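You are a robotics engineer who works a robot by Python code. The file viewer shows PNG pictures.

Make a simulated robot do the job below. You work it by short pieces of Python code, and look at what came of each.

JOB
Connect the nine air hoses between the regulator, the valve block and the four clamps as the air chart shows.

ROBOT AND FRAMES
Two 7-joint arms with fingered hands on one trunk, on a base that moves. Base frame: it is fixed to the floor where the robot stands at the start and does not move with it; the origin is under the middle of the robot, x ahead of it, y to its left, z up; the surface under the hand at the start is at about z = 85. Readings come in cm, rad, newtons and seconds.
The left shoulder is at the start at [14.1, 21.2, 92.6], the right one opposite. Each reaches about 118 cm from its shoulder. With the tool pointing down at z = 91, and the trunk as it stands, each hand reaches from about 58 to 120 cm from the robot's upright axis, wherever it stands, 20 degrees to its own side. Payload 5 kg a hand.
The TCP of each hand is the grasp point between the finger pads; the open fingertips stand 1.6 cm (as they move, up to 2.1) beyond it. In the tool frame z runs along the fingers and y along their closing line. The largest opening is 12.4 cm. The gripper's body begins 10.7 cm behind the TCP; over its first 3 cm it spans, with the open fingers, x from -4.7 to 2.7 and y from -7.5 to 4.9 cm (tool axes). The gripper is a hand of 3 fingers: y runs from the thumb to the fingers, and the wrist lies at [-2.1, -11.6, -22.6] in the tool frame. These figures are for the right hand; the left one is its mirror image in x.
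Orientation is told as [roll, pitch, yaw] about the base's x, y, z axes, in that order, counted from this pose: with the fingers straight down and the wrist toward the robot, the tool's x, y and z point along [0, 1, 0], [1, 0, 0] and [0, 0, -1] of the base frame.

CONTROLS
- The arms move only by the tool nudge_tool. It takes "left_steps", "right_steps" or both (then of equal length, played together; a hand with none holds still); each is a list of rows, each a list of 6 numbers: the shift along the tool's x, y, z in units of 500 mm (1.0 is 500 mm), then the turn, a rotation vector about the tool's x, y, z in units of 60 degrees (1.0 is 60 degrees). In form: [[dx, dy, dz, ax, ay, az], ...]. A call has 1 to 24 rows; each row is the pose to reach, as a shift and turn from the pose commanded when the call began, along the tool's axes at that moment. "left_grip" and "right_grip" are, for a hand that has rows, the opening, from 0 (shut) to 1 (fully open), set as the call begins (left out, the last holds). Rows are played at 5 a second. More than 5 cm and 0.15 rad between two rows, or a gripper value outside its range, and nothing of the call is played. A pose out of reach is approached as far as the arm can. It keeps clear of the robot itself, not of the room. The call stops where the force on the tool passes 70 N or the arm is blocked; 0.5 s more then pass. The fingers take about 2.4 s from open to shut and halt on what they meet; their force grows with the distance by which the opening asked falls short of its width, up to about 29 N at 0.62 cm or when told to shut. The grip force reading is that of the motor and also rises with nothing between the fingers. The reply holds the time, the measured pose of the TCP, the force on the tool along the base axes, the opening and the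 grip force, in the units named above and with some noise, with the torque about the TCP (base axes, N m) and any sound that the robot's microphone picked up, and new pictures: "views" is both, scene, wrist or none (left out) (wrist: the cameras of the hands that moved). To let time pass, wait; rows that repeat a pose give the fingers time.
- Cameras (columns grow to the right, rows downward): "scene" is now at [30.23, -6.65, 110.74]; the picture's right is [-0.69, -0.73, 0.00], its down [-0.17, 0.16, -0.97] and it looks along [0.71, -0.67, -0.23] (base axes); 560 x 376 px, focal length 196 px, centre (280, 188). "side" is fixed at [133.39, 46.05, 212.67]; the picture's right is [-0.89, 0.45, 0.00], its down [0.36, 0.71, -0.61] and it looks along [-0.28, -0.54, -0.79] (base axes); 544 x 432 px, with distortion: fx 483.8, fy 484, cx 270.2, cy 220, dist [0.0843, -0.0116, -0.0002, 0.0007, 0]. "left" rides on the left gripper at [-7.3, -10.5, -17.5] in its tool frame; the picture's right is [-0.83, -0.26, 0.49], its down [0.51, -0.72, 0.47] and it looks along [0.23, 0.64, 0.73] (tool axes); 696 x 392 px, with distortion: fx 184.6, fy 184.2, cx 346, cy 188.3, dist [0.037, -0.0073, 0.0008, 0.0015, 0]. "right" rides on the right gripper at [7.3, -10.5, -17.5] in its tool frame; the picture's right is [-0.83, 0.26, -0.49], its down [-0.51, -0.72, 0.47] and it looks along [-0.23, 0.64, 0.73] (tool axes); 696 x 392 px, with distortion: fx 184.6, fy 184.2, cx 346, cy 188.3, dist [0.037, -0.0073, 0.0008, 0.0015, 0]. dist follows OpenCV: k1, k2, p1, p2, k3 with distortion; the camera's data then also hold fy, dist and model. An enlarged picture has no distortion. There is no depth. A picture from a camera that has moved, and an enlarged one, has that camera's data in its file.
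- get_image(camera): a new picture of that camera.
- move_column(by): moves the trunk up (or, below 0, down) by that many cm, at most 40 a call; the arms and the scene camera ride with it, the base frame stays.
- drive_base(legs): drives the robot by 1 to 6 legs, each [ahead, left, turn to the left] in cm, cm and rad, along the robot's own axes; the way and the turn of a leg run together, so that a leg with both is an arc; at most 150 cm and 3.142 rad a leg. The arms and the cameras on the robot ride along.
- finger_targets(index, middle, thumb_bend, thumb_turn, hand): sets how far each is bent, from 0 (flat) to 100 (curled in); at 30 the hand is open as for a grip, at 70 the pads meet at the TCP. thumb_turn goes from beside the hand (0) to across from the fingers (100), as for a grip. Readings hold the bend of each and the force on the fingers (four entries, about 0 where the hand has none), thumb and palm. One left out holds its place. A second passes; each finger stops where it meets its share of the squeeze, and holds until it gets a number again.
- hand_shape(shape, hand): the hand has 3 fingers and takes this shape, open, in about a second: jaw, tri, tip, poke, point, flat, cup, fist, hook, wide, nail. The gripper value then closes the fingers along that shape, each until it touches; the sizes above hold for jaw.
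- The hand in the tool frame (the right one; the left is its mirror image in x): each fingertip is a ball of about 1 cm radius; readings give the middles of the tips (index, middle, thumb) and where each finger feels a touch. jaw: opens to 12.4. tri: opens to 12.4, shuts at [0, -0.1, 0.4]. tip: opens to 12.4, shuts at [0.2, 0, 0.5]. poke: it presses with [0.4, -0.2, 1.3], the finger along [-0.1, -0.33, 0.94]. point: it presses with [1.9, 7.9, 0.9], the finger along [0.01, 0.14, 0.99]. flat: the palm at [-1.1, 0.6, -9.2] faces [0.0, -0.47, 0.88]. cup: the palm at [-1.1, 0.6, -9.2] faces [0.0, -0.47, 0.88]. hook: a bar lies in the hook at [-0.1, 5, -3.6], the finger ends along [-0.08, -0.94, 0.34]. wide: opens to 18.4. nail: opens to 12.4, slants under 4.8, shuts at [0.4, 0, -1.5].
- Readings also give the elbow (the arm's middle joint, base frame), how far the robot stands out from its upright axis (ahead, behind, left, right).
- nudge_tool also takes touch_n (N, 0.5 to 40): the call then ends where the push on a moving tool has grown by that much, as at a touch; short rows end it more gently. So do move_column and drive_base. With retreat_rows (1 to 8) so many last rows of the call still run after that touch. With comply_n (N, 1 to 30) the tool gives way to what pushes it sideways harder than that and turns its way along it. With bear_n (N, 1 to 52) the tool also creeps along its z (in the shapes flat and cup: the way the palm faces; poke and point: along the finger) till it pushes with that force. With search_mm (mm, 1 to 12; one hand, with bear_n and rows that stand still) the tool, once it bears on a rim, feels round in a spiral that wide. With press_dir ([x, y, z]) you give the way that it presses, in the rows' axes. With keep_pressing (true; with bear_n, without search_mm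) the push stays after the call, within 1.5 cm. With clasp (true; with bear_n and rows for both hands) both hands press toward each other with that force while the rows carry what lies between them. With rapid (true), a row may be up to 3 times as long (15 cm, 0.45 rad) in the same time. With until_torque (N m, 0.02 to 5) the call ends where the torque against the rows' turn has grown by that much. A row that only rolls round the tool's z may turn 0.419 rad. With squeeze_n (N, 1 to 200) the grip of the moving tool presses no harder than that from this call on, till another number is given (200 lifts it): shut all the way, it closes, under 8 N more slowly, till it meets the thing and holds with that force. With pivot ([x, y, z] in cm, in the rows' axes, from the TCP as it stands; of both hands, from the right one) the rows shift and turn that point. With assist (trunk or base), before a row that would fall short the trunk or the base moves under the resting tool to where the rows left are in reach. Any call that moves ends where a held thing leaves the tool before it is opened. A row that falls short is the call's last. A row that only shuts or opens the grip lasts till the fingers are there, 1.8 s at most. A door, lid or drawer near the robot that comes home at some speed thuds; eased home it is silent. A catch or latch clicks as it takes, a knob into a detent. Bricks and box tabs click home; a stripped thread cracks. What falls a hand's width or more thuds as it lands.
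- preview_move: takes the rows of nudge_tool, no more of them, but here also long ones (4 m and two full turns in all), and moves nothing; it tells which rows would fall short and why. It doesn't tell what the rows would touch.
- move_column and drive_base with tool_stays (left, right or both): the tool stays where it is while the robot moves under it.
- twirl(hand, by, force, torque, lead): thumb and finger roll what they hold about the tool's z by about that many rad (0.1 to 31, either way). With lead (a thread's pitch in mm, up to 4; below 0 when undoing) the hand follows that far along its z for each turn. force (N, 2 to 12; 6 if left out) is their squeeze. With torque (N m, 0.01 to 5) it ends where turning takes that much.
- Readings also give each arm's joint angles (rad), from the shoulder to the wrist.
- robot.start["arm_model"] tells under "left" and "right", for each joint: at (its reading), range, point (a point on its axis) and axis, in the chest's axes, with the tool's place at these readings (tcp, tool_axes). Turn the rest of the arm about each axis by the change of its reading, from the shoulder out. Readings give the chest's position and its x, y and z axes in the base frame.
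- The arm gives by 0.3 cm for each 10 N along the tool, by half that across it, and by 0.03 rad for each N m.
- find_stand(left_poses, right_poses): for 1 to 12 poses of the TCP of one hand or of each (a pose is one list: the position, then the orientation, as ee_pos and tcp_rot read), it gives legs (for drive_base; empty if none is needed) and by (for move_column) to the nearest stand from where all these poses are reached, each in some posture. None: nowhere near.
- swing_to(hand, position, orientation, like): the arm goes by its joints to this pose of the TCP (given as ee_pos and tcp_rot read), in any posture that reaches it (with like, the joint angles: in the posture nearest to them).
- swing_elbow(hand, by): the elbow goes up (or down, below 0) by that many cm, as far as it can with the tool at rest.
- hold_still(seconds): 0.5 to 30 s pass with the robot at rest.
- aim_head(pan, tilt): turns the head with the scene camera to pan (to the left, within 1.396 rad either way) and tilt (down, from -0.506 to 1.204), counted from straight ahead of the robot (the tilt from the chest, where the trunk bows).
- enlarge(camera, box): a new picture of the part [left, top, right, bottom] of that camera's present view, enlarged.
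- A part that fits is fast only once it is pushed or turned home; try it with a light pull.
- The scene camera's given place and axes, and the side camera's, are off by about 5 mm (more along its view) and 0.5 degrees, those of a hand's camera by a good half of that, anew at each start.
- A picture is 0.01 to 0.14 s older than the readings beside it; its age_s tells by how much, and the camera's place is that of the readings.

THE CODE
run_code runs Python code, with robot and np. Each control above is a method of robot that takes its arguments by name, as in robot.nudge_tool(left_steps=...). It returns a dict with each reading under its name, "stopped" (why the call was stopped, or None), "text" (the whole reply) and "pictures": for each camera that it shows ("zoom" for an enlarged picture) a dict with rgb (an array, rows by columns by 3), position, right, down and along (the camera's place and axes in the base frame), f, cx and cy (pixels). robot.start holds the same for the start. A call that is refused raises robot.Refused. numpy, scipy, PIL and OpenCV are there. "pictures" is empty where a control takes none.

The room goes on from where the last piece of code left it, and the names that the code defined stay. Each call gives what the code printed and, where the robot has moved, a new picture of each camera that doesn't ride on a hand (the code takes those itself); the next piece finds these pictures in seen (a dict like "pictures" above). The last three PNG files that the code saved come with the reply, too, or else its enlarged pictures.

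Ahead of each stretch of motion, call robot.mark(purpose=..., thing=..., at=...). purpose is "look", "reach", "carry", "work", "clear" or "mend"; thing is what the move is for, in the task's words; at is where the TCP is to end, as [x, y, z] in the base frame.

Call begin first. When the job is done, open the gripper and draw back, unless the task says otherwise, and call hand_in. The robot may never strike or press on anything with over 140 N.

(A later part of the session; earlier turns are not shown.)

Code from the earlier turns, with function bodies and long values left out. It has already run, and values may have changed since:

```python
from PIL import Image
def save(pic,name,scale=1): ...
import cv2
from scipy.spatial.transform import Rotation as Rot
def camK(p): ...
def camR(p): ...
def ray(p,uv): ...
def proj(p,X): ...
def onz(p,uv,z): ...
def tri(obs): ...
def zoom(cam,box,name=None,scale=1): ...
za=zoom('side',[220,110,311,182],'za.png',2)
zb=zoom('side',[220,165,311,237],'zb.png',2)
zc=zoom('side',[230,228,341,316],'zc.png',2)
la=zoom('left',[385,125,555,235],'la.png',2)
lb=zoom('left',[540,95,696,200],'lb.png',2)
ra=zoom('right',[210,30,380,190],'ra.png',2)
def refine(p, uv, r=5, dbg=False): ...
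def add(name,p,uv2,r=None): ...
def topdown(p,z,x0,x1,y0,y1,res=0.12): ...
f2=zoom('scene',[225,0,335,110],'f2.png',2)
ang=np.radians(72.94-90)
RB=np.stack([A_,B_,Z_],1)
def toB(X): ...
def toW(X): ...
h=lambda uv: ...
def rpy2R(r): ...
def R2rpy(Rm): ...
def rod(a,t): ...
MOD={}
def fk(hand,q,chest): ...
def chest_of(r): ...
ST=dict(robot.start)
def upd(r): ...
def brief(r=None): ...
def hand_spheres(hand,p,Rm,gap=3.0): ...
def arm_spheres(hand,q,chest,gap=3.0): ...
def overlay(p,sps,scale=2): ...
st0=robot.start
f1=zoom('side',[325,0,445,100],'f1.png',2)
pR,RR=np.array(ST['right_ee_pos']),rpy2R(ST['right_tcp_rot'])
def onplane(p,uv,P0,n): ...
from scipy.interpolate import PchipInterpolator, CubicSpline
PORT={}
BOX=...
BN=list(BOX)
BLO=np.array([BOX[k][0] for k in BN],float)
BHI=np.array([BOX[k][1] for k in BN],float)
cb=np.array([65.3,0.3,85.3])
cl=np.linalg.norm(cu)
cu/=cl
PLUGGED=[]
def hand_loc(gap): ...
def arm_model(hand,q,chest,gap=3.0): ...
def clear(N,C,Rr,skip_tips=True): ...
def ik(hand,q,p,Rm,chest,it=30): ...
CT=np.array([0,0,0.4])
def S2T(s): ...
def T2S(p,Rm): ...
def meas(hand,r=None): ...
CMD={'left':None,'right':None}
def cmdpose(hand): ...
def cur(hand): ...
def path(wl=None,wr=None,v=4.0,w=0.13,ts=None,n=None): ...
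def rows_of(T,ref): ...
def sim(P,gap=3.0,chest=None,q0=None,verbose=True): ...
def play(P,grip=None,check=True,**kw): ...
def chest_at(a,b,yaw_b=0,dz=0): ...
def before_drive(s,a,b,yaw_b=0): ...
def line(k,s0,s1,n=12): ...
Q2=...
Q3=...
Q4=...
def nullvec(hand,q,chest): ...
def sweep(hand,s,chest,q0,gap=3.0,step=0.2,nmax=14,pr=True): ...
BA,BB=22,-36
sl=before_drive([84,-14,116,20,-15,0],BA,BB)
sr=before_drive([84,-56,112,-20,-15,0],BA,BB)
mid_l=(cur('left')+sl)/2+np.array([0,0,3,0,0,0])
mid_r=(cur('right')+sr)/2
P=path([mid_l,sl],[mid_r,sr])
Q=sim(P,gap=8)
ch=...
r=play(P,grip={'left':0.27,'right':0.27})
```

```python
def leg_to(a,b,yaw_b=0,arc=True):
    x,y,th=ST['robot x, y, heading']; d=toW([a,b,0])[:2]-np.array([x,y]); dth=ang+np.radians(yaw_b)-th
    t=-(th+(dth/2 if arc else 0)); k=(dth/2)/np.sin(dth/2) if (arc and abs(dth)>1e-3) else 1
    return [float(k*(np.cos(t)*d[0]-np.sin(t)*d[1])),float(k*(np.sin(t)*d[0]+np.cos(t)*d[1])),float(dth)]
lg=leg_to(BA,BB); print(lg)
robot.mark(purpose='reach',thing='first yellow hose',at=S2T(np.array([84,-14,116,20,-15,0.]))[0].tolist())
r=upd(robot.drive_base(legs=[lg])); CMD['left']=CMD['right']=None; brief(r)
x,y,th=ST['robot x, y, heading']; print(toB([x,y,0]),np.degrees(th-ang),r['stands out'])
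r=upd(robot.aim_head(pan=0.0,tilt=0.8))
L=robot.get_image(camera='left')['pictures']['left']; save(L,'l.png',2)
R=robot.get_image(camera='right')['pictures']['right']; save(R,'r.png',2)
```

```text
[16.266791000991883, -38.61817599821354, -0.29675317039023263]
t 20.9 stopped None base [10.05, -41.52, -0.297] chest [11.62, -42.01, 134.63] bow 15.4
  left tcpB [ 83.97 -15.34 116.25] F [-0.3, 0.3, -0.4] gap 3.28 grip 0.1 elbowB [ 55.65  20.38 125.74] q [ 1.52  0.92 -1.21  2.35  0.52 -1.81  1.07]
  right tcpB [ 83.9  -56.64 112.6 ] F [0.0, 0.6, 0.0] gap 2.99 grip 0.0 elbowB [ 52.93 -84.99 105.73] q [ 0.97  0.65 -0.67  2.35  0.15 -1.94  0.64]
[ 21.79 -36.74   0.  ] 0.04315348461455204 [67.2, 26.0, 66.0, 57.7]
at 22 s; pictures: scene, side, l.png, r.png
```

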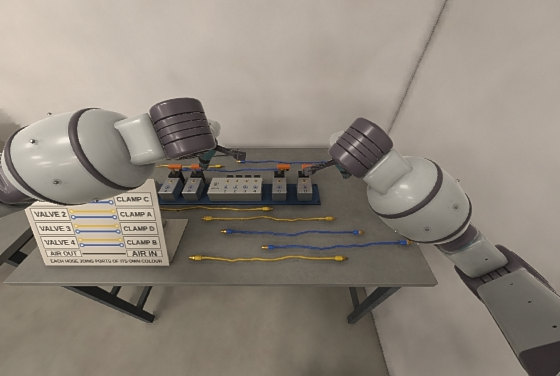

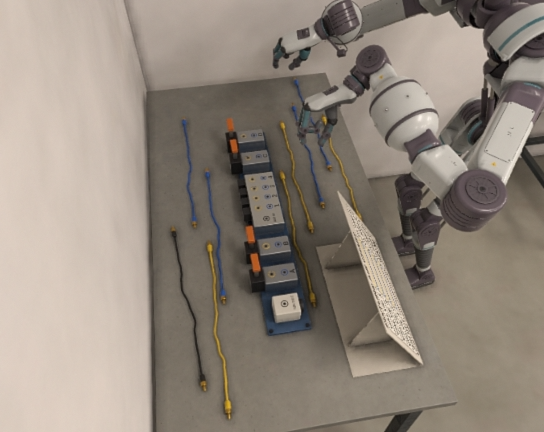

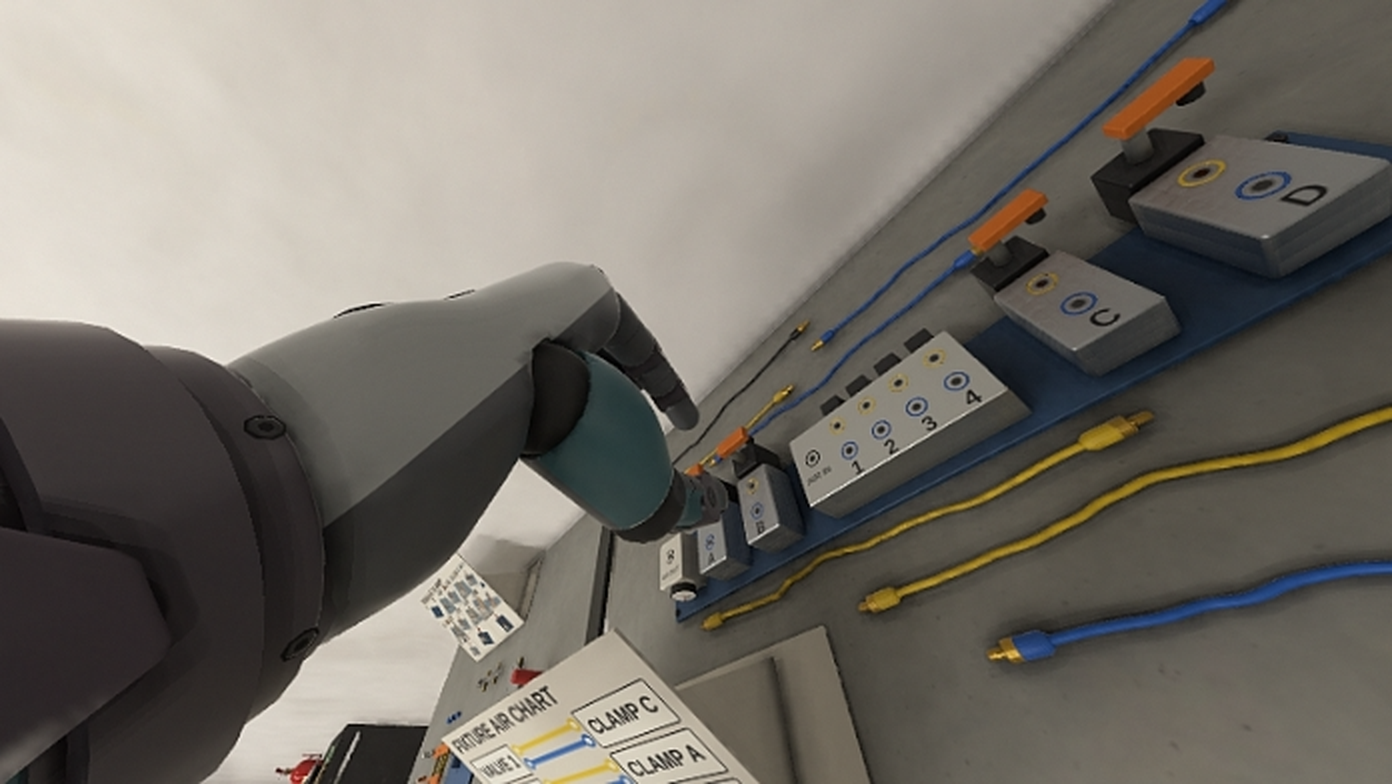

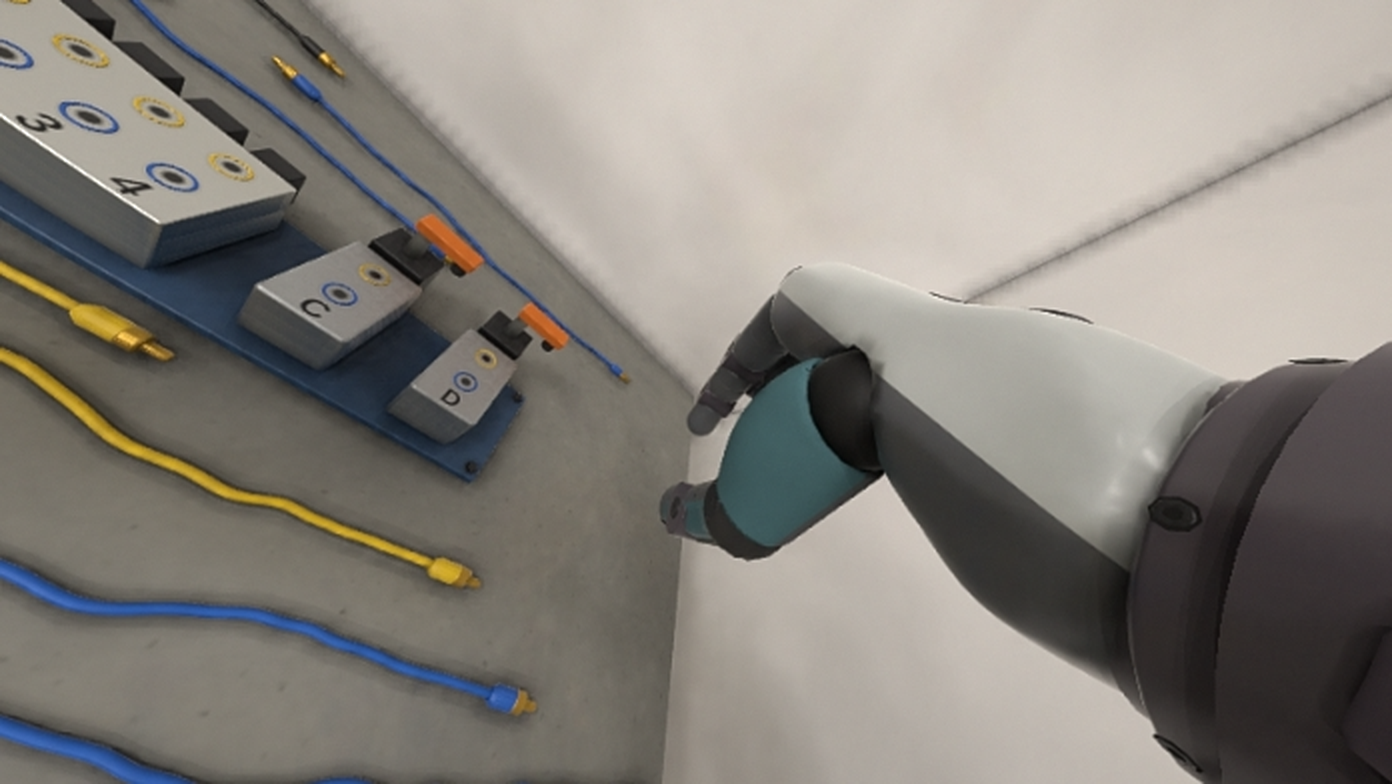

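```python
from scipy.optimize import least_squares
CAL={k:np.zeros(6) for k in('side','scene','left','right')}
def corr(p,cam,x=None):
    x=CAL[cam] if x is None else x
    Rc=camR(p).T; q=dict(p); q['position']=np.array(p['position'])+Rc@x[:3]
    Rn=Rc@Rot.from_rotvec(x[3:]).as_matrix(); q['right'],q['down'],q['along']=Rn.T; return q
SIZE={'side':(544,432),'scene':(560,376),'left':(696,392),'right':(696,392)}
def shot(cam): return robot.get_image(camera=cam)['pictures'][cam]
def zoom_at(cam,Xb,main=None,mag=6):
    main=main or shot(cam); W_,H_=SIZE[cam]; c=corr(main,cam); X=toW(Xb)
    if (X-c['position'])@c['along']<5: return None
    Xc=camR(c)@(X-c['position'])
    if np.hypot(Xc[0],Xc[1])/Xc[2]>2.2: return None
    u,v=proj(c,X)[0]
    if not(4<u<W_-4 and 4<v<H_-4): return None
    w,hh=W_/mag,H_/mag; x0=np.clip(u-w/2,0,W_-w); y0=np.clip(v-hh/2,0,H_-hh)
    return zoom(cam,[x0,y0,x0+w,y0+hh])
def rect(c,Xb,half=2.0,res=0.025,e1=(1,0,0),e2=(0,1,0),halfv=None):
    g=np.arange(-half,half+res/2,res); gv=g if halfv is None else np.arange(-halfv,halfv+res/2,res)
    U,V=np.meshgrid(gv,g,indexing='ij')
    pts=np.array(Xb)[None]-U.reshape(-1,1)*np.array(e1)-V.reshape(-1,1)*np.array(e2)
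    Xc=(toW(pts)-c['position'])@camR(c).T; K,dd=camK(c)
    x=Xc[:,0]/Xc[:,2];y=Xc[:,1]/Xc[:,2];r2=x*x+y*y;k=1+dd[0]*r2+dd[1]*r2*r2
    u=K[0,0]*(x*k+2*dd[2]*x*y+dd[3]*(r2+2*x*x))+K[0,2]; v=K[1,1]*(y*k+dd[2]*(r2+2*y*y)+2*dd[3]*x*y)+K[1,2]
    return cv2.remap(np.asarray(c['rgb']).astype(np.uint8),(u-0.5).reshape(U.shape).astype(np.float32),(v-0.5).reshape(U.shape).astype(np.float32),cv2.INTER_LINEAR)
_g=np.arange(-0.7,0.701,0.025); _r=np.hypot(*np.meshgrid(_g,_g)); TPL=cv2.GaussianBlur((_r>0.405).astype(np.float32),(0,0),1.5)
def find_port(z,cam,name,half=1.9):
    c=corr(z,cam); im=rect(c,PORT[name],half); g=im.astype(np.float32).mean(2)
    m=cv2.matchTemplate(g,TPL,cv2.TM_CCOEFF_NORMED); i,j=np.unravel_index(np.argmax(m),m.shape)
    if i in(0,m.shape[0]-1) or j in(0,m.shape[1]-1): return None
    sub=lambda a,b,c_:0.5*(a-c_)/(a-2*b+c_)
    di=sub(m[i-1,j],m[i,j],m[i+1,j]); dj=sub(m[i,j-1],m[i,j],m[i,j+1])
    off=np.array([-(i+di-(m.shape[0]-1)/2)*0.025,-(j+dj-(m.shape[1]-1)/2)*0.025,0])
    return m[i,j],off,proj(c,toW(PORT[name]+off))[0]
OBS=[]; VIEW=[0]
def strip(p): return {k:v for k,v in p.items() if k!='rgb'}
def collect(cams=('left','right','scene'),thr=0.88,names=None,maxd=70):
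    for cam in cams:
        main=shot(cam); got=[]; VIEW[0]+=1; zs=[]
        for n in (names or PORT):
            if n in PLUGGED: continue
            if cam in('left','right') and np.linalg.norm(toW(PORT[n])-main['position'])>maxd: continue
            z=None
            for zz in zs:
                c=corr(zz,cam)
                if (toW(PORT[n])-c['position'])@c['along']<5: continue
                uv=proj(c,toW(PORT[n]+np.array([[2,2,0],[-2,2,0],[2,-2,0],[-2,-2,0]])))
                if (uv>0).all() and (uv[:,0]<zz['rgb'].shape[1]).all() and (uv[:,1]<zz['rgb'].shape[0]).all(): z=zz
            if z is None:
                z=zoom_at(cam,PORT[n],main)
                if z is None: continue
                zs.append(z)
            f=find_port(z,cam,n)
            if f and f[0]>thr: OBS.append((cam,strip(z),n,f[2],VIEW[0])); got.append('%s(%.2f,%.2f)'%(n,f[1][0],f[1][1]))
        print(cam,' '.join(got))
for cam,zs in (('side',(za,zb,zc)),('left',(la,lb)),('right',(ra,))):
    VIEW[0]+=1
    for z in zs:
        for n in PORT:
            uv=proj(z,toW(PORT[n]))[0]
            if 25<uv[0]<z['rgb'].shape[1]-25 and 20<uv[1]<z['rgb'].shape[0]-20:
                f=find_port(z,cam,n)
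                if f and f[0]>0.85: OBS.append((cam,strip(z),n,f[2],VIEW[0]))
print(len(OBS))
collect(); collect(('side',))
```

```text
40
left Dy(-0.23,0.36) Db(-0.25,0.40) Cy(-0.17,0.37) Cb(-0.18,0.40) By(0.10,-0.06) Bb(0.09,-0.03) Ab(0.16,-0.05) 4y(-0.09,0.12) 4b(-0.11,0.16) 3y(-0.07,0.09) 3b(-0.06,0.11) 2y(-0.03,0.04) 2b(-0.04,0.07) 1y(-0.00,0.01) 1b(-0.00,0.03)
right Dy(-0.87,0.66) Db(-0.90,0.68) Cy(-0.83,0.71) Cb(-0.86,0.75) 4y(-0.79,0.51) 4b(-0.82,0.53) 3y(-0.78,0.48) 3b(-0.81,0.51) 2y(-0.77,0.45)
scene Dy(-0.70,1.07) Db(-0.65,1.07) Cy(-0.73,0.95) Cb(-0.68,0.95) By(-0.87,0.03) Bb(-0.82,0.04) Ay(-0.90,-0.12) Ab(-0.85,-0.10) 4y(-0.76,0.57) 4b(-0.71,0.58) 3y(-0.77,0.48) 3b(-0.72,0.49) 2y(-0.79,0.39) 2b(-0.73,0.39) 1y(-0.81,0.30) 1b(-0.75,0.31)
side Dy(0.07,0.10) Db(0.06,0.10) Cy(0.09,0.08) Cb(0.08,0.09) By(0.13,-0.33) Bb(0.12,-0.33) Ay(0.15,-0.31) Ab(0.14,-0.31) 4y(0.10,-0.18) 4b(0.09,-0.18) 3y(0.10,-0.22) 3b(0.09,-0.22) 2y(0.11,-0.26) 2b(0.10,-0.26) 1y(0.11,-0.29) 1b(0.10,-0.29)
at 22 s; pictures: 067_zoom.png, 068_zoom.png, 069_zoom.png
```

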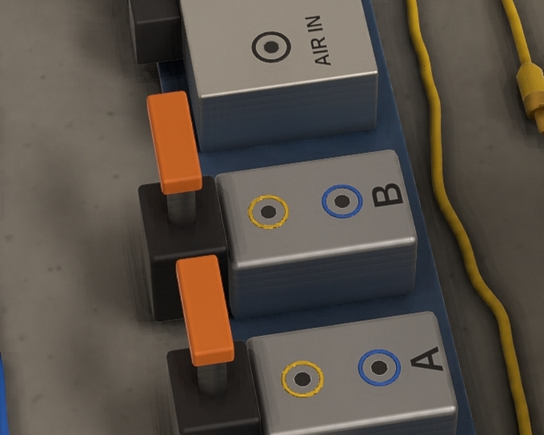

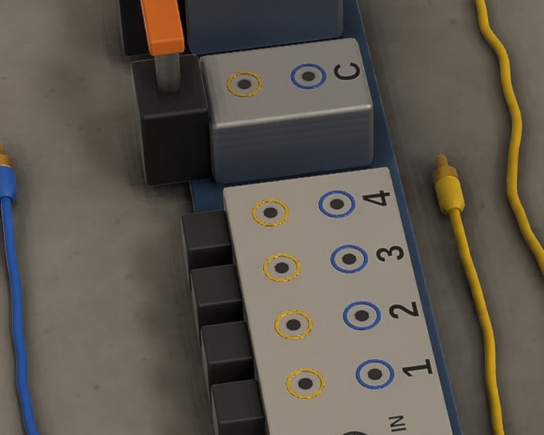

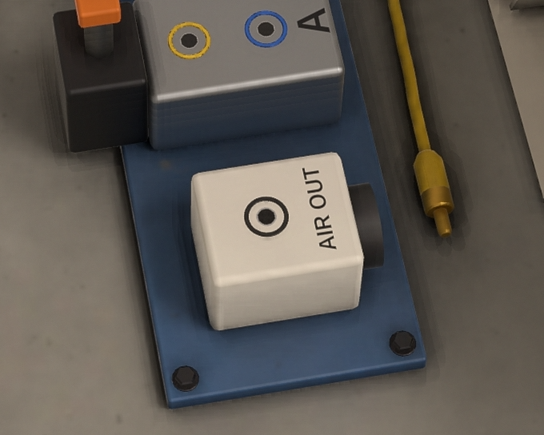

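```python
PN=list(PORT); PORT0={k:v.copy() for k,v in PORT.items()}; CAMS=list(CAL)
EXTRA=[]   # (cam, picture data, known world point, uv, sigma cm)
def bundle(verbose=True):
    cam_i=np.array([CAMS.index(o[0]) for o in OBS]+[CAMS.index(o[0]) for o in EXTRA]); pn=np.array([PN.index(o[2]) for o in OBS])
    al=OBS+EXTRA
    Rg=np.array([camR(o[1]) for o in al]); Pg=np.array([o[1]['position'] for o in al])
    D=np.array([camR(o[1])@ray(o[1],o[3])[1] for o in al])
    views=sorted({o[4] for o in OBS}); vi=np.array([views.index(o[4]) for o in OBS]); mov=np.array([o[0]!='side' for o in OBS])
    XE=np.array([o[2] for o in EXTRA]).reshape(-1,3); sg=np.r_[np.full(len(OBS),0.02),[o[4] for o in EXTRA]]
    P0=np.array([PORT0[n] for n in PN]); nv=len(views)
    def unpack(x):
        cal=x[:24].reshape(4,6); g=x[24:28]; dp=x[28:28+2*len(PN)].reshape(-1,2); dv=x[28+2*len(PN):].reshape(nv,3)
        c=np.array([99,-15,0]); Pp=(P0-c)@Rot.from_euler('z',g[3]).as_matrix().T+c+g[:3]; Pp[:,:2]+=dp
        return cal,Pp,dp,dv
    def res(x,raw=False):
        cal,Pp,dp,dv=unpack(x); Xw=np.r_[toW(Pp)[pn]+dv[vi]*mov[:,None],XE]
        Xc=np.einsum('nij,nj->ni',Rg,Xw-Pg)-cal[cam_i,:3]
        Xc=np.einsum('nji,nj->ni',Rot.from_rotvec(cal[:,3:]).as_matrix()[cam_i],Xc)
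        e=np.cross(Xc,D)
        if raw: return np.linalg.norm(e,axis=1)
        sp=np.array([[.4,.4,.7,.007,.007,.007]]*2+[[.25,.25,.4,.004,.004,.004]]*2)
        return np.r_[(e/sg[:,None]).ravel(),(cal/sp).ravel(),dp.ravel()/0.04,dv.ravel()/0.04]
    sol=least_squares(res,np.zeros(28+2*len(PN)+3*nv),loss='soft_l1',f_scale=2)
    cal,Pp,dp,dv=unpack(sol.x); e=res(sol.x,True)
    for i,k in enumerate(CAMS): CAL[k]=cal[i].copy()
    for i,n in enumerate(PN): PORT[n]=Pp[i].copy()
    if verbose:
        cov=np.linalg.inv(sol.jac.T@sol.jac)
        print('board shift',sol.x[24:27],'yaw %.3f deg'%np.degrees(sol.x[27]),'sd',np.sqrt(np.diag(cov))[24:27])
        for i,k in enumerate(CAMS): print(k,cal[i,:3],np.degrees(cal[i,3:]),'rms %.3f max %.3f n %d'%(np.sqrt((e[cam_i==i]**2).mean()),e[cam_i==i].max(),(cam_i==i).sum()))
        print('view shifts max',np.abs(dv).max(0))
bundle()
print({n:PORT[n].round(2).tolist() for n in PORT})
```

```text
board shift [ 0.28  0.35 -0.23] yaw -0.217 deg sd [0.16 0.12 0.13]
side [ 0.27  1.58 -0.06] [ 0.35 -0.14  0.23] rms 0.009 max 0.015 n 34
scene [ 0.04 -0.3  -0.77] [0.1  0.26 0.29] rms 0.008 max 0.014 n 16
left [-0.16 -0.05  0.25] [-0.12 -0.04 -0.07] rms 0.007 max 0.014 n 25
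right [ 0.12 -0.4   0.89] [ 0.04 -0.11 -0.04] rms 0.011 max 0.020 n 21
view shifts max [0.07 0.09 0.05]
{'Dy': [100.97, -47.92, 90.87], 'Db': [97.15, -47.9, 90.87], 'Cy': [101.01, -36.81, 90.87], 'Cb': [97.19, -36.78, 90.87], 'By': [101.15, 1.5, 90.87], 'Bb': [97.34, 1.53, 90.87], 'Ay': [101.19, 11.54, 90.87], 'Ab': [97.38, 11.57, 90.87], '4y': [101.05, -26.39, 90.87], '4b': [97.23, -26.37, 90.87], '3y': [101.06, -22.16, 90.87], '3b': [97.25, -22.13, 90.87], '2y': [101.08, -17.92, 90.87], '2b': [97.27, -17.9, 90.87], '1y': [101.1, -13.69, 90.87], '1b': [97.28, -13.67, 90.87], 'IN': [99.19, -8.9, 90.87], 'OUT': [99.32, 21.59, 90.87]}
at 22 s; pictures: none, as the robot has not moved
```

```python
_g=np.arange(-0.6,0.601,0.025); _r=np.hypot(*np.meshgrid(_g,_g)); TPL=cv2.GaussianBlur((_r>0.405).astype(np.float32),(0,0),1.5)
collect(('left','scene','side'),names=['IN','OUT'])
bundle()
def tips_w(hand,r=None):
    r=r or ST; p,Rm=meas(hand,r); return [p+Rm@np.array(t) for t in r[hand+'_fingertips']]
def draw(z,cam,sps=(),lines=(),scale=2):
    c=corr(z,cam); im=np.ascontiguousarray(np.array(Image.fromarray(np.asarray(z['rgb']).astype(np.uint8)).resize((z['rgb'].shape[1]*scale,z['rgb'].shape[0]*scale),Image.LANCZOS)))
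    for X,r in sps:
        d=(X-c['position'])@c['along']; uv=proj(c,X)[0]*scale-0.5
        if d>3 and np.abs(uv).max()<1e4: cv2.circle(im,(int(uv[0]*8),int(uv[1]*8)),int(r*c['f']/d*scale*8),(255,0,0),1,cv2.LINE_AA,3)
    for X in lines:
        uv=proj(c,X)*scale-0.5
        if np.abs(uv).max()<1e4: cv2.polylines(im,[(uv*8).astype(np.int32)],False,(255,0,255),1,cv2.LINE_AA,3)
    return im
def tile(ims,name,cols=2,w=700):
    ims=[cv2.resize(i,(w,int(i.shape[0]*w/i.shape[1])),interpolation=cv2.INTER_AREA if i.shape[1]>w else cv2.INTER_CUBIC) for i in ims]
    rows=[]
    for i in range(0,len(ims),cols):
        rr=ims[i:i+cols]; H=max(x.shape[0] for x in rr)
        rows.append(np.concatenate([np.pad(x,((0,H-x.shape[0]),(0,0),(0,0))) for x in rr]+[np.zeros((H,w,3),np.uint8)]*(cols-len(rr)),1))
    Image.fromarray(np.concatenate(rows,0)).save(name)
ims=[]
for k,cam in (('left','side'),('right','side'),('left','left'),('right','right')):
    z=zoom_at(cam,toB(meas(k)[0]),mag=6 if cam=='side' else 4); ims.append(draw(z,cam,[(t,1.0) for t in tips_w(k)]))
tile(ims,'t1.png')
def plugviews(Xb,cams,half=3.5,name='t2.png',marks=()):
    ims=[]
    for cam in cams:
        z=zoom_at(cam,Xb)
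        if z is None: continue
        im=np.ascontiguousarray(rect(corr(z,cam),Xb,half,res=0.0125,halfv=2))
        H,W_=im.shape[:2]
        for b in np.arange(np.ceil(Xb[1]-half),Xb[1]+half): 
            c=int((Xb[1]+half-b)/0.0125); cv2.line(im,(c,0),(c,H),(255,255,255),1); cv2.putText(im,'%d'%b,(c+2,14),0,0.5,(255,0,0),1)
        for a in np.arange(np.ceil(Xb[0]-2),Xb[0]+2):
            c=int((Xb[0]+2-a)/0.0125); cv2.line(im,(0,c),(W_,c),(255,255,255),1); cv2.putText(im,'%d'%a,(2,c-2),0,0.5,(255,0,0),1)
        cv2.putText(im,cam,(W_-70,H-6),0,0.6,(255,0,0),2); ims.append(im)
    return ims
tile(plugviews([85,-7.5,85.6],('side','scene','left'))+plugviews([85,-57.5,85.6],('side','scene','right')),'t2.png',3,560)
```

```text
left IN(0.11,0.02) OUT(0.11,0.10)
scene IN(-0.01,-0.06)
side IN(0.02,-0.05) OUT(0.01,0.02)
board shift [ 0.29  0.33 -0.19] yaw -0.211 deg sd [0.16 0.12 0.12]
side [ 0.29  1.6  -0.03] [ 0.37 -0.14  0.22] rms 0.009 max 0.015 n 36
scene [ 0.05 -0.33 -0.79] [0.11 0.26 0.29] rms 0.008 max 0.014 n 17
left [-0.15 -0.06  0.21] [-0.13 -0.04 -0.08] rms 0.007 max 0.014 n 27
right [ 0.16 -0.41  0.89] [ 0.04 -0.11 -0.05] rms 0.011 max 0.020 n 21
view shifts max [0.08 0.09 0.05]
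at 22 s; pictures: t1.png, t2.png
```

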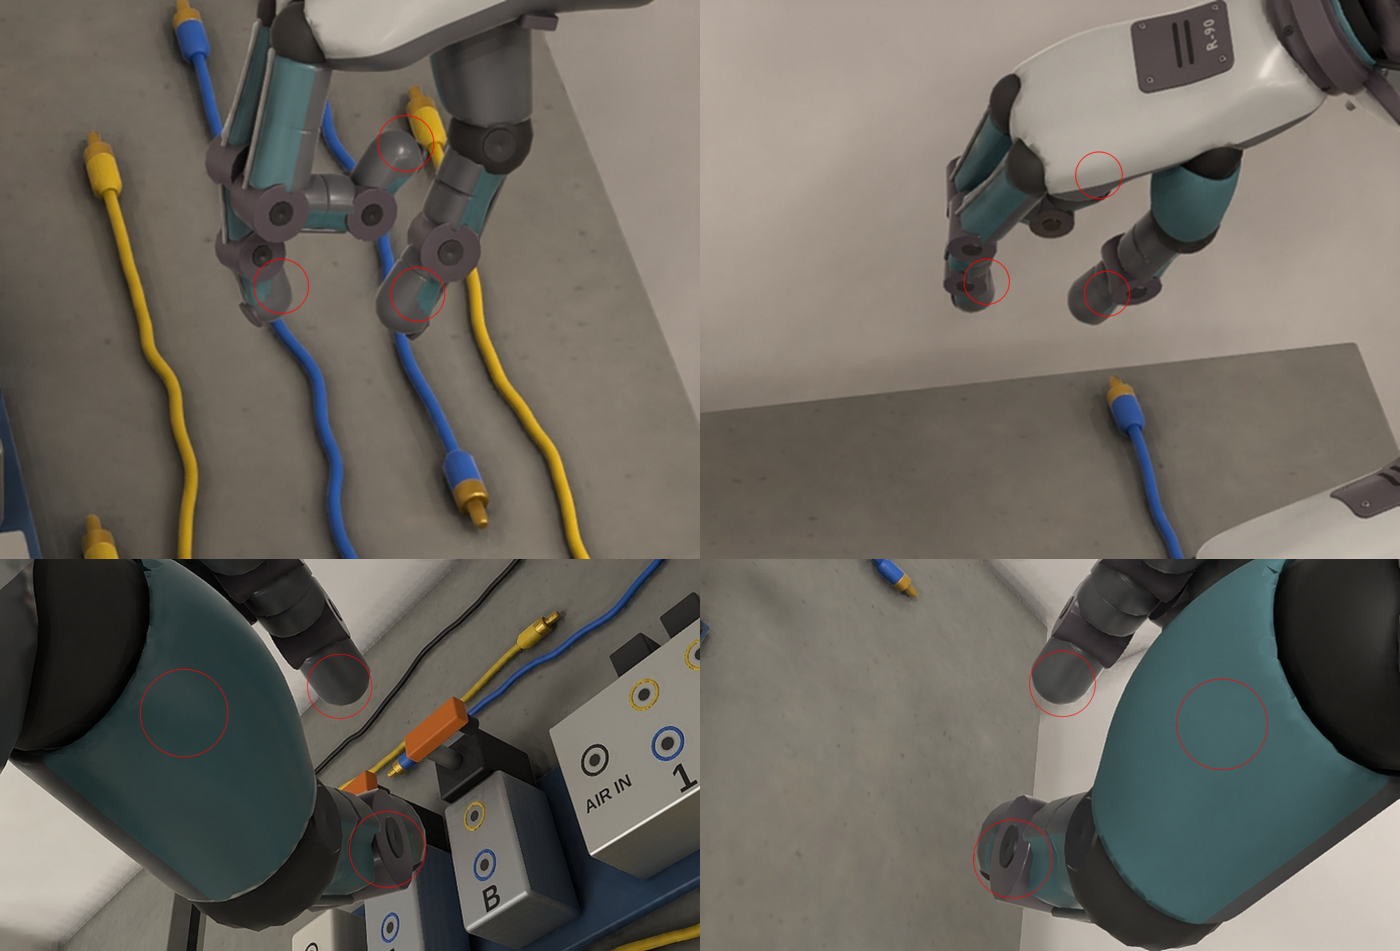

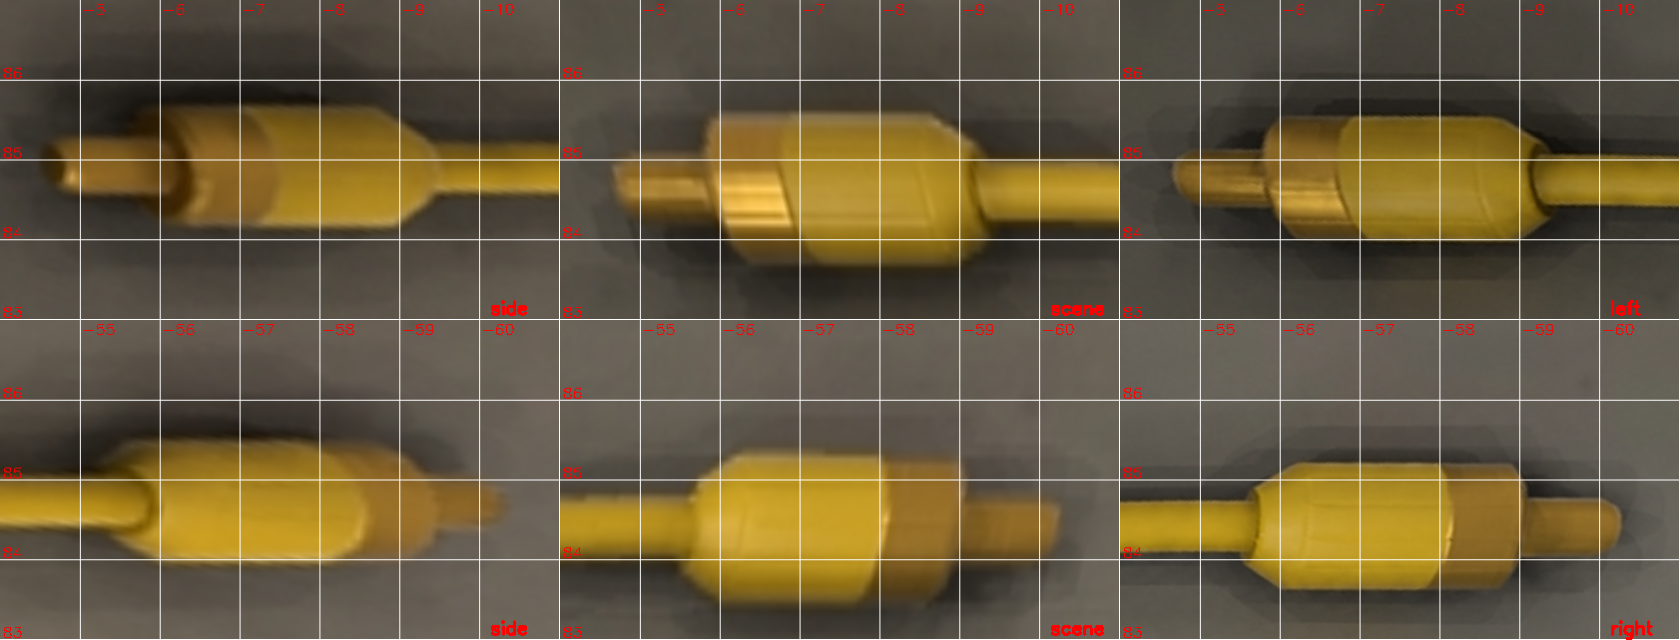

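```python
# start-time check of the side camera on the right hand (picture f1)
tp=[pR+RR@np.array(t) for t in ([-0.02,7.1,0.36],[-1.23,-0.38,-5.49],[0,-7.25,0.16])]
i1=draw(f1,'side',[(t,1.0) for t in tp])
zl=zoom_at('side',toB(meas('left')[0])); zr=zoom_at('side',toB(meas('right')[0]))
zs=zoom_at('scene',toB(meas('left')[0])); zs2=zoom_at('scene',toB(meas('right')[0]))
Image.fromarray(i1).save('t1.png')
p_,R_=np.array(st0['left_ee_pos']),rpy2R(st0['left_tcp_rot'])
i2=draw(f2,'scene',[(p_+R_@np.array(t),1.0) for t in st0['left_fingertips']]); Image.fromarray(i2).save('t2.png')
tile([draw(zs,'scene',[(t,1.0) for t in tips_w('left')]),draw(zs2,'scene',[(t,1.0) for t in tips_w('right')])],'t3.png')
```

```text
at 22 s; pictures: t1.png, t2.png, t3.png
```

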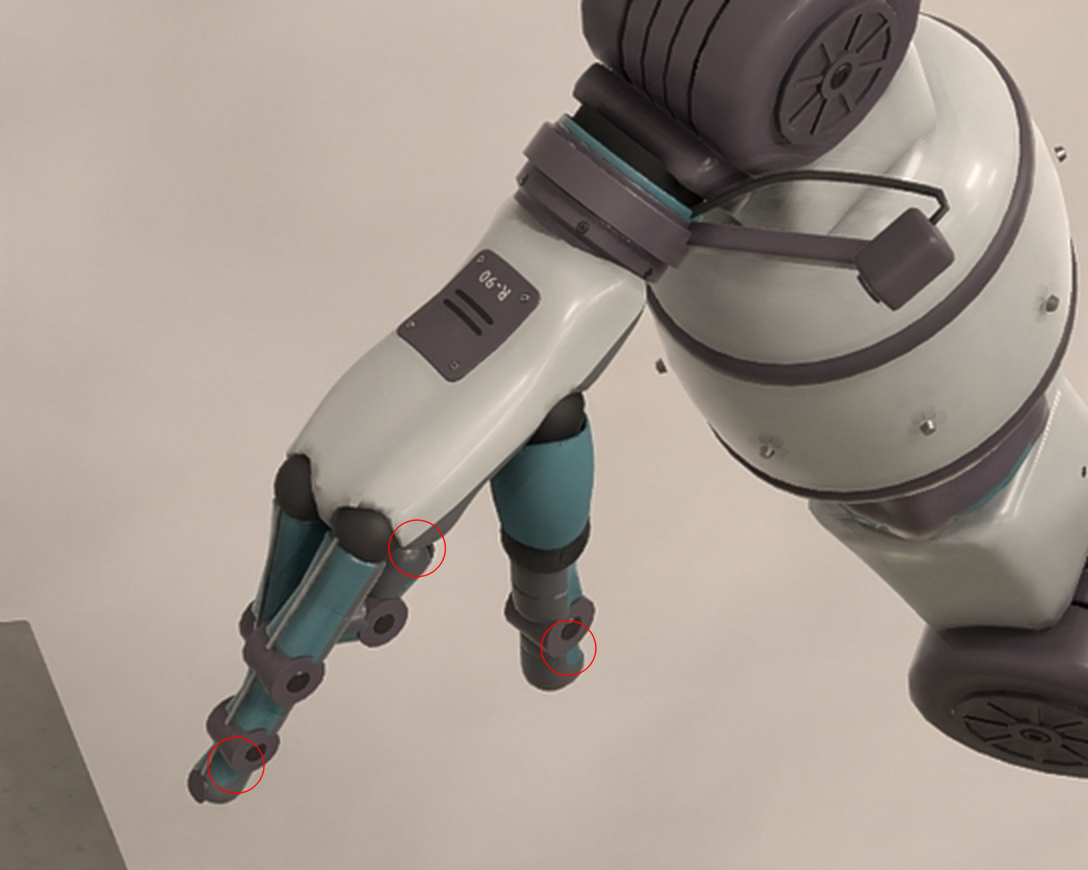

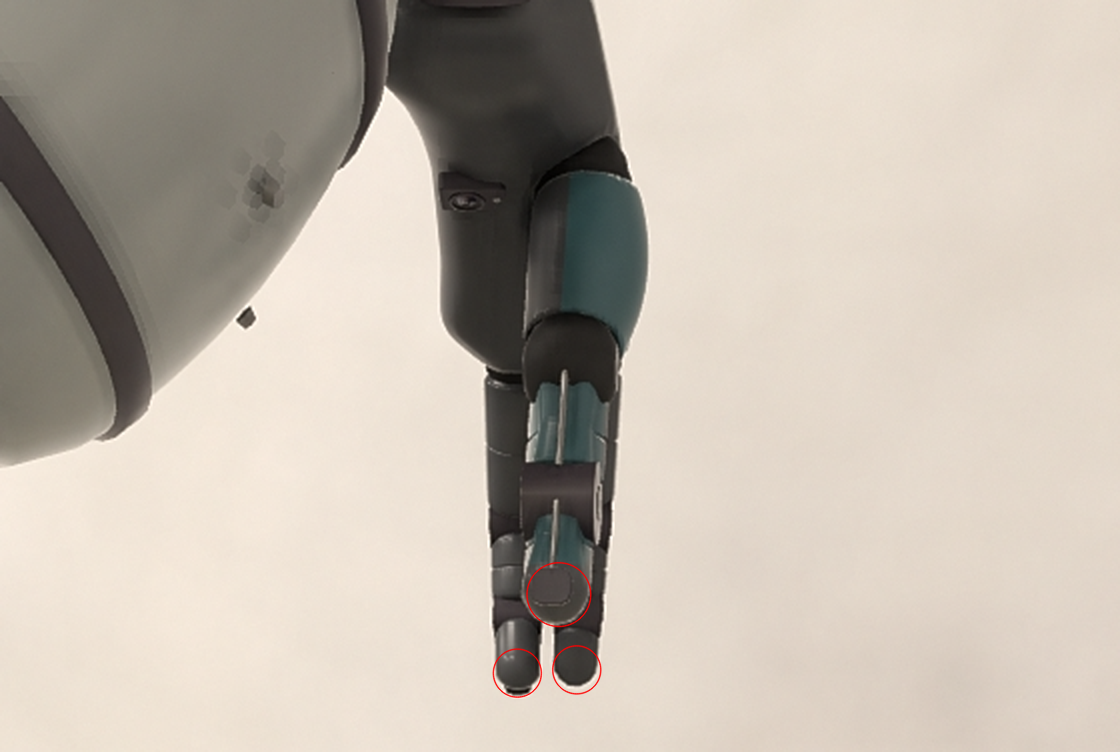

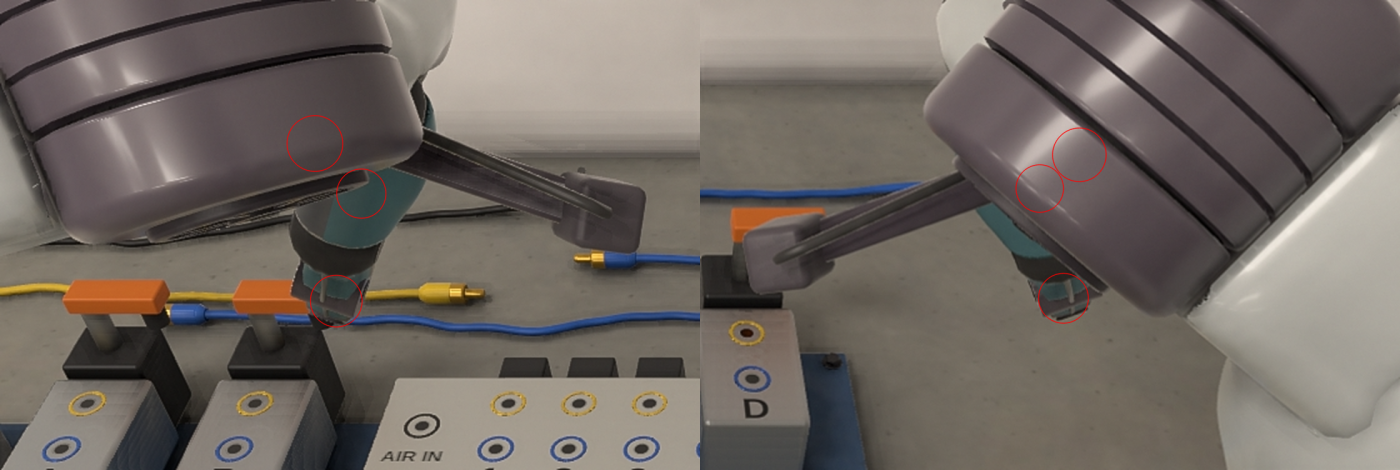

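```python
EXTRA=[]
EXTRA+=[('side',strip(f1),tp[0],h((219,779)),0.06),('side',strip(f1),tp[2],h((551,660)),0.06)]
k_=544/700
tl,tr=tips_w('left'),tips_w('right')
EXTRA+=[('side',strip(zl),tl[0],np.array([267,297])*k_,0.06),('side',strip(zl),tl[2],np.array([403,304])*k_,0.06),
        ('side',strip(zr),tr[0],np.array([274,291])*k_,0.06),('side',strip(zr),tr[2],np.array([391,303])*k_,0.06)]
t0=[p_+R_@np.array(t) for t in st0['left_fingertips']]
EXTRA+=[('scene',strip(f2),t0[0],h((576,665)),0.08),('scene',strip(f2),t0[1],h((517,667)),0.08),('scene',strip(f2),t0[2],h((556,590)),0.08)]
hl=zoom_at('left',toB(meas('left')[0]),mag=4); hr=zoom_at('right',toB(meas('right')[0]),mag=4)
bundle()
tile([draw(zl,'side',[(tl[0],.87),(tl[2],1.05)]),draw(zr,'side',[(tr[0],.87),(tr[2],1.05)]),draw(hl,'left',[(tl[0],.87),(tl[2],1.05)]),draw(hr,'right',[(tr[0],.87),(tr[2],1.05)])],'t1.png')
tile(plugviews([85,-7.5,85.6],('side','scene','left'))+plugviews([85,-57.5,85.6],('side','scene','right')),'t2.png',3,560)
```

```text
board shift [-0.32  0.3   0.06] yaw -0.297 deg sd [0.05 0.06 0.06]
side [ 0.19  0.96 -0.48] [0.23 0.11 0.16] rms 0.025 max 0.115 n 42
scene [ 0.18  0.16 -1.21] [0.24 0.16 0.35] rms 0.030 max 0.111 n 20
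left [-0.25  0.17 -0.32] [-0.15 -0.04  0.02] rms 0.006 max 0.012 n 27
right [ 0.2  -0.22  0.39] [ 0.01 -0.28 -0.01] rms 0.011 max 0.017 n 21
view shifts max [0.05 0.24 0.03]
at 22 s; pictures: t1.png, t2.png
```

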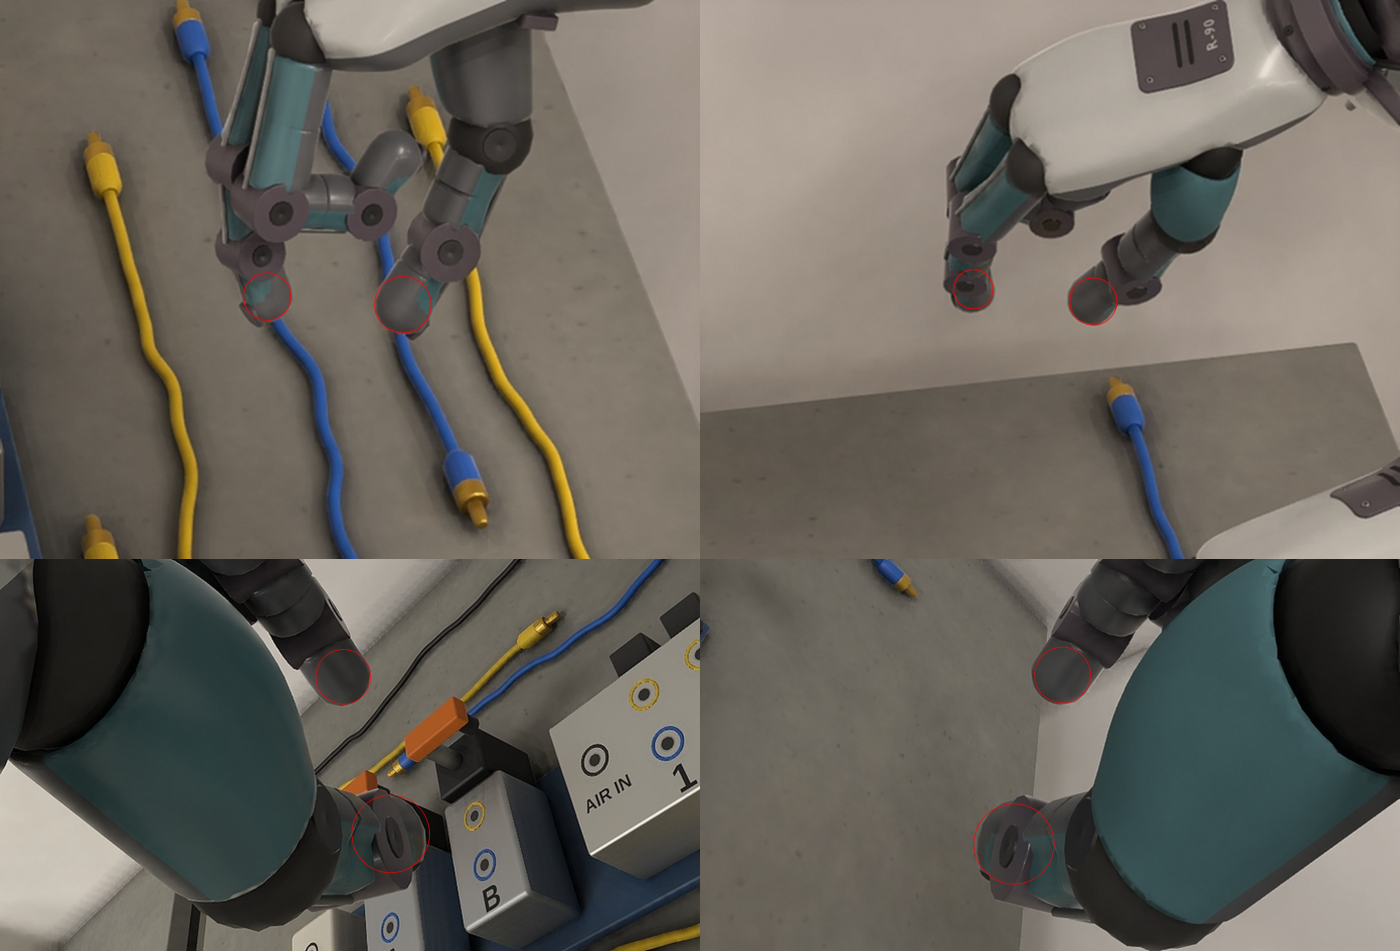

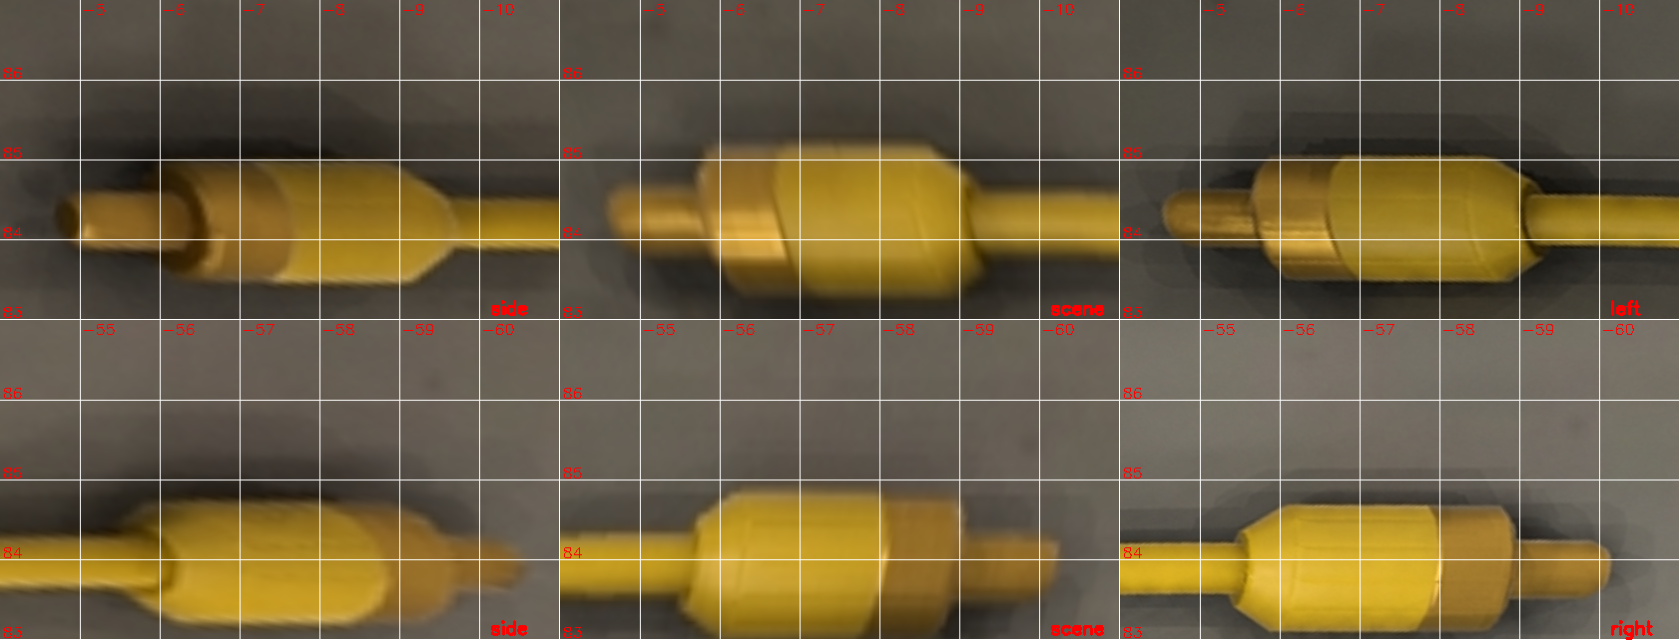

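```python
CT=np.array([0,-0.07,0.45])
gl=np.array([84.23,-7.7,86.1,45,0,0]); gr=np.array([83.9,-57.2,86.1,-45,0,0])
up=lambda s,d:np.array(s,float)+np.array([0,0,d,0,0,0])
P=path([up(gl,8),up(gl,1.8)],[up(gr,8),up(gr,1.8)]); Q=sim(P)
```

```text
sim left N 9 | near 3.7 PIP valve 7 | chart 3.8 fa19 8 | ikerr 0.00 lim 0.11 q [ 1.32  0.82 -1.6   2.    0.19 -1.78  0.96] elbow [ 55.74  17.   116.54]
 sim right N 9 | near 0.4 el1 wallR 1 | chart 36.4 cam 6 | ikerr 0.00 lim 0.02 q [ 1.4   0.65 -1.7   1.97  0.27 -1.9   1.07] elbow [ 61.8  -84.02 116.74]
 arms apart 7.9 cam cam 4
at 22 s; pictures: none, as the robot has not moved
```

```python
BLO[BN.index('wallR')][1]=-120; BHI[BN.index('wallR')][1]=-95.3   # margin: the robot reports itself wider than my spheres
for wl,wr in (([[84.1,-10,100,30,-12,0],up(gl,1.8)],[[83.9,-56.5,98,-28,-14,0],up(gr,1.8)]),):
    P=path(wl,wr); Q=sim(P)
    q=np.array(ST['right_joint angles'])
    for p,Rm in P['right']:
        q,e=ik('right',q,p,Rm,chest_of(ST)); print(toB(fk('right',q,chest_of(ST))[2][3]),q[5].round(2))
```

```text
sim left N 9 | near 3.7 PIP valve 8 | chart 3.8 fa19 8 | ikerr 0.00 lim 0.16 q [ 1.29  0.82 -1.57  2.    0.18 -1.79  0.94] elbow [ 55.34  17.01 115.87]
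 sim right N 9 | near 0.8 el1 wallR 1 | chart 36.4 cam 8 | ikerr 0.00 lim 0.09 q [ 0.87  0.56 -1.05  1.97 -0.19 -1.92  0.56] elbow [ 50.73 -80.71 100.26]
 arms apart 7.9 cam cam 8
[ 52.66 -85.34 105.6 ] -1.92
[ 51.42 -85.54 104.65] -1.89
[ 50.12 -85.59 103.6 ] -1.85
[ 49.17 -85.4  102.69] -1.83
[ 48.47 -85.01 101.84] -1.81
[ 48.53 -84.08 101.13] -1.83
[ 49.49 -82.52 100.61] -1.87
[ 50.42 -81.17 100.34] -1.91
[ 50.73 -80.71 100.26] -1.92
at 22 s; pictures: none, as the robot has not moved
```

```python
robot.mark(purpose='reach',thing='first yellow hose, both plugs',at=S2T(gr)[0].tolist())
r=play(P); brief(r); print(r['stands out'])
for k in('left','right'): print(T2S(*meas(k)),cur(k),[toB(t) for t in tips_w(k)])
collect(); bundle()
def handviews(k,cams,name=None,extra=(),lines=(),at=None):
    t=tips_w(k); ims=[]
    for cam in cams:
        z=zoom_at(cam,toB((t[0]+t[2])/2) if at is None else at)
        if z is not None: ims.append(draw(z,cam,[(t[0],.87),(t[2],1.05)]+list(extra),lines))
    if name: tile(ims,name)
    return ims
tile(handviews('left',('side','scene','left'))+handviews('right',('side','scene','right')),'t1.png',3,600)
```

```text
t 24.4 stopped None base [10.05, -41.54, -0.297] chest [11.55, -42.1, 134.67] bow 15.2
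  left tcpB [84.32 -8.01 87.92] F [-1.2, -0.3, 0.5] gap 3.28 grip 0.1 elbowB [ 55.31  17.29 115.62] q [ 1.28  0.82 -1.56  2.    0.17 -1.79  0.94]
  right tcpB [ 83.79 -56.85  88.03] F [0.1, 1.0, 0.3] gap 2.99 grip 0.0 elbowB [ 50.58 -80.87 100.09] q [ 0.85  0.56 -1.04  1.97 -0.21 -1.91  0.56]
[68.2, 26.0, 61.3, 52.8]
[84.25 -7.7  87.6  45.21  0.06  0.1 ] [84.23 -7.7  87.9  45.    0.    0.  ] [array([86.92, -7.71, 87.48]), array([ 83.98, -11.19,  92.83]), array([81.52, -7.77, 87.58])]
[ 83.73 -57.17  87.71 -45.15  -0.29  -0.07] [ 83.9 -57.2  87.9 -45.    0.    0. ] [array([ 86.55, -57.23,  87.59]), array([ 83.35, -53.79,  92.91]), array([ 80.96, -57.13,  87.71])]
left 
right 
scene Dy(-0.03,0.02) Db(-0.03,0.03) Cy(-0.02,0.03) Cb(-0.03,0.03) By(-0.02,0.00) Bb(-0.03,0.00) Ay(-0.02,0.01) Ab(-0.03,0.01) 4y(-0.01,0.00) 4b(-0.02,0.01) 3y(-0.01,0.01) 3b(-0.02,0.02) 2y(-0.01,0.01) 2b(-0.02,0.01) 1y(-0.01,0.01) 1b(-0.02,0.01) IN(-0.01,-0.01)
board shift [-0.32  0.3   0.04] yaw -0.298 deg sd [0.05 0.05 0.06]
side [ 0.17  0.91 -0.51] [0.21 0.12 0.16] rms 0.026 max 0.117 n 42
scene [ 0.17  0.13 -1.21] [0.21 0.17 0.35] rms 0.024 max 0.116 n 37
left [-0.23  0.17 -0.32] [-0.15 -0.06  0.02] rms 0.006 max 0.011 n 27
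right [ 0.18 -0.22  0.39] [-0.   -0.26 -0.01] rms 0.011 max 0.018 n 21
view shifts max [0.05 0.24 0.03]
at 24 s; pictures: scene, side, t1.png
```

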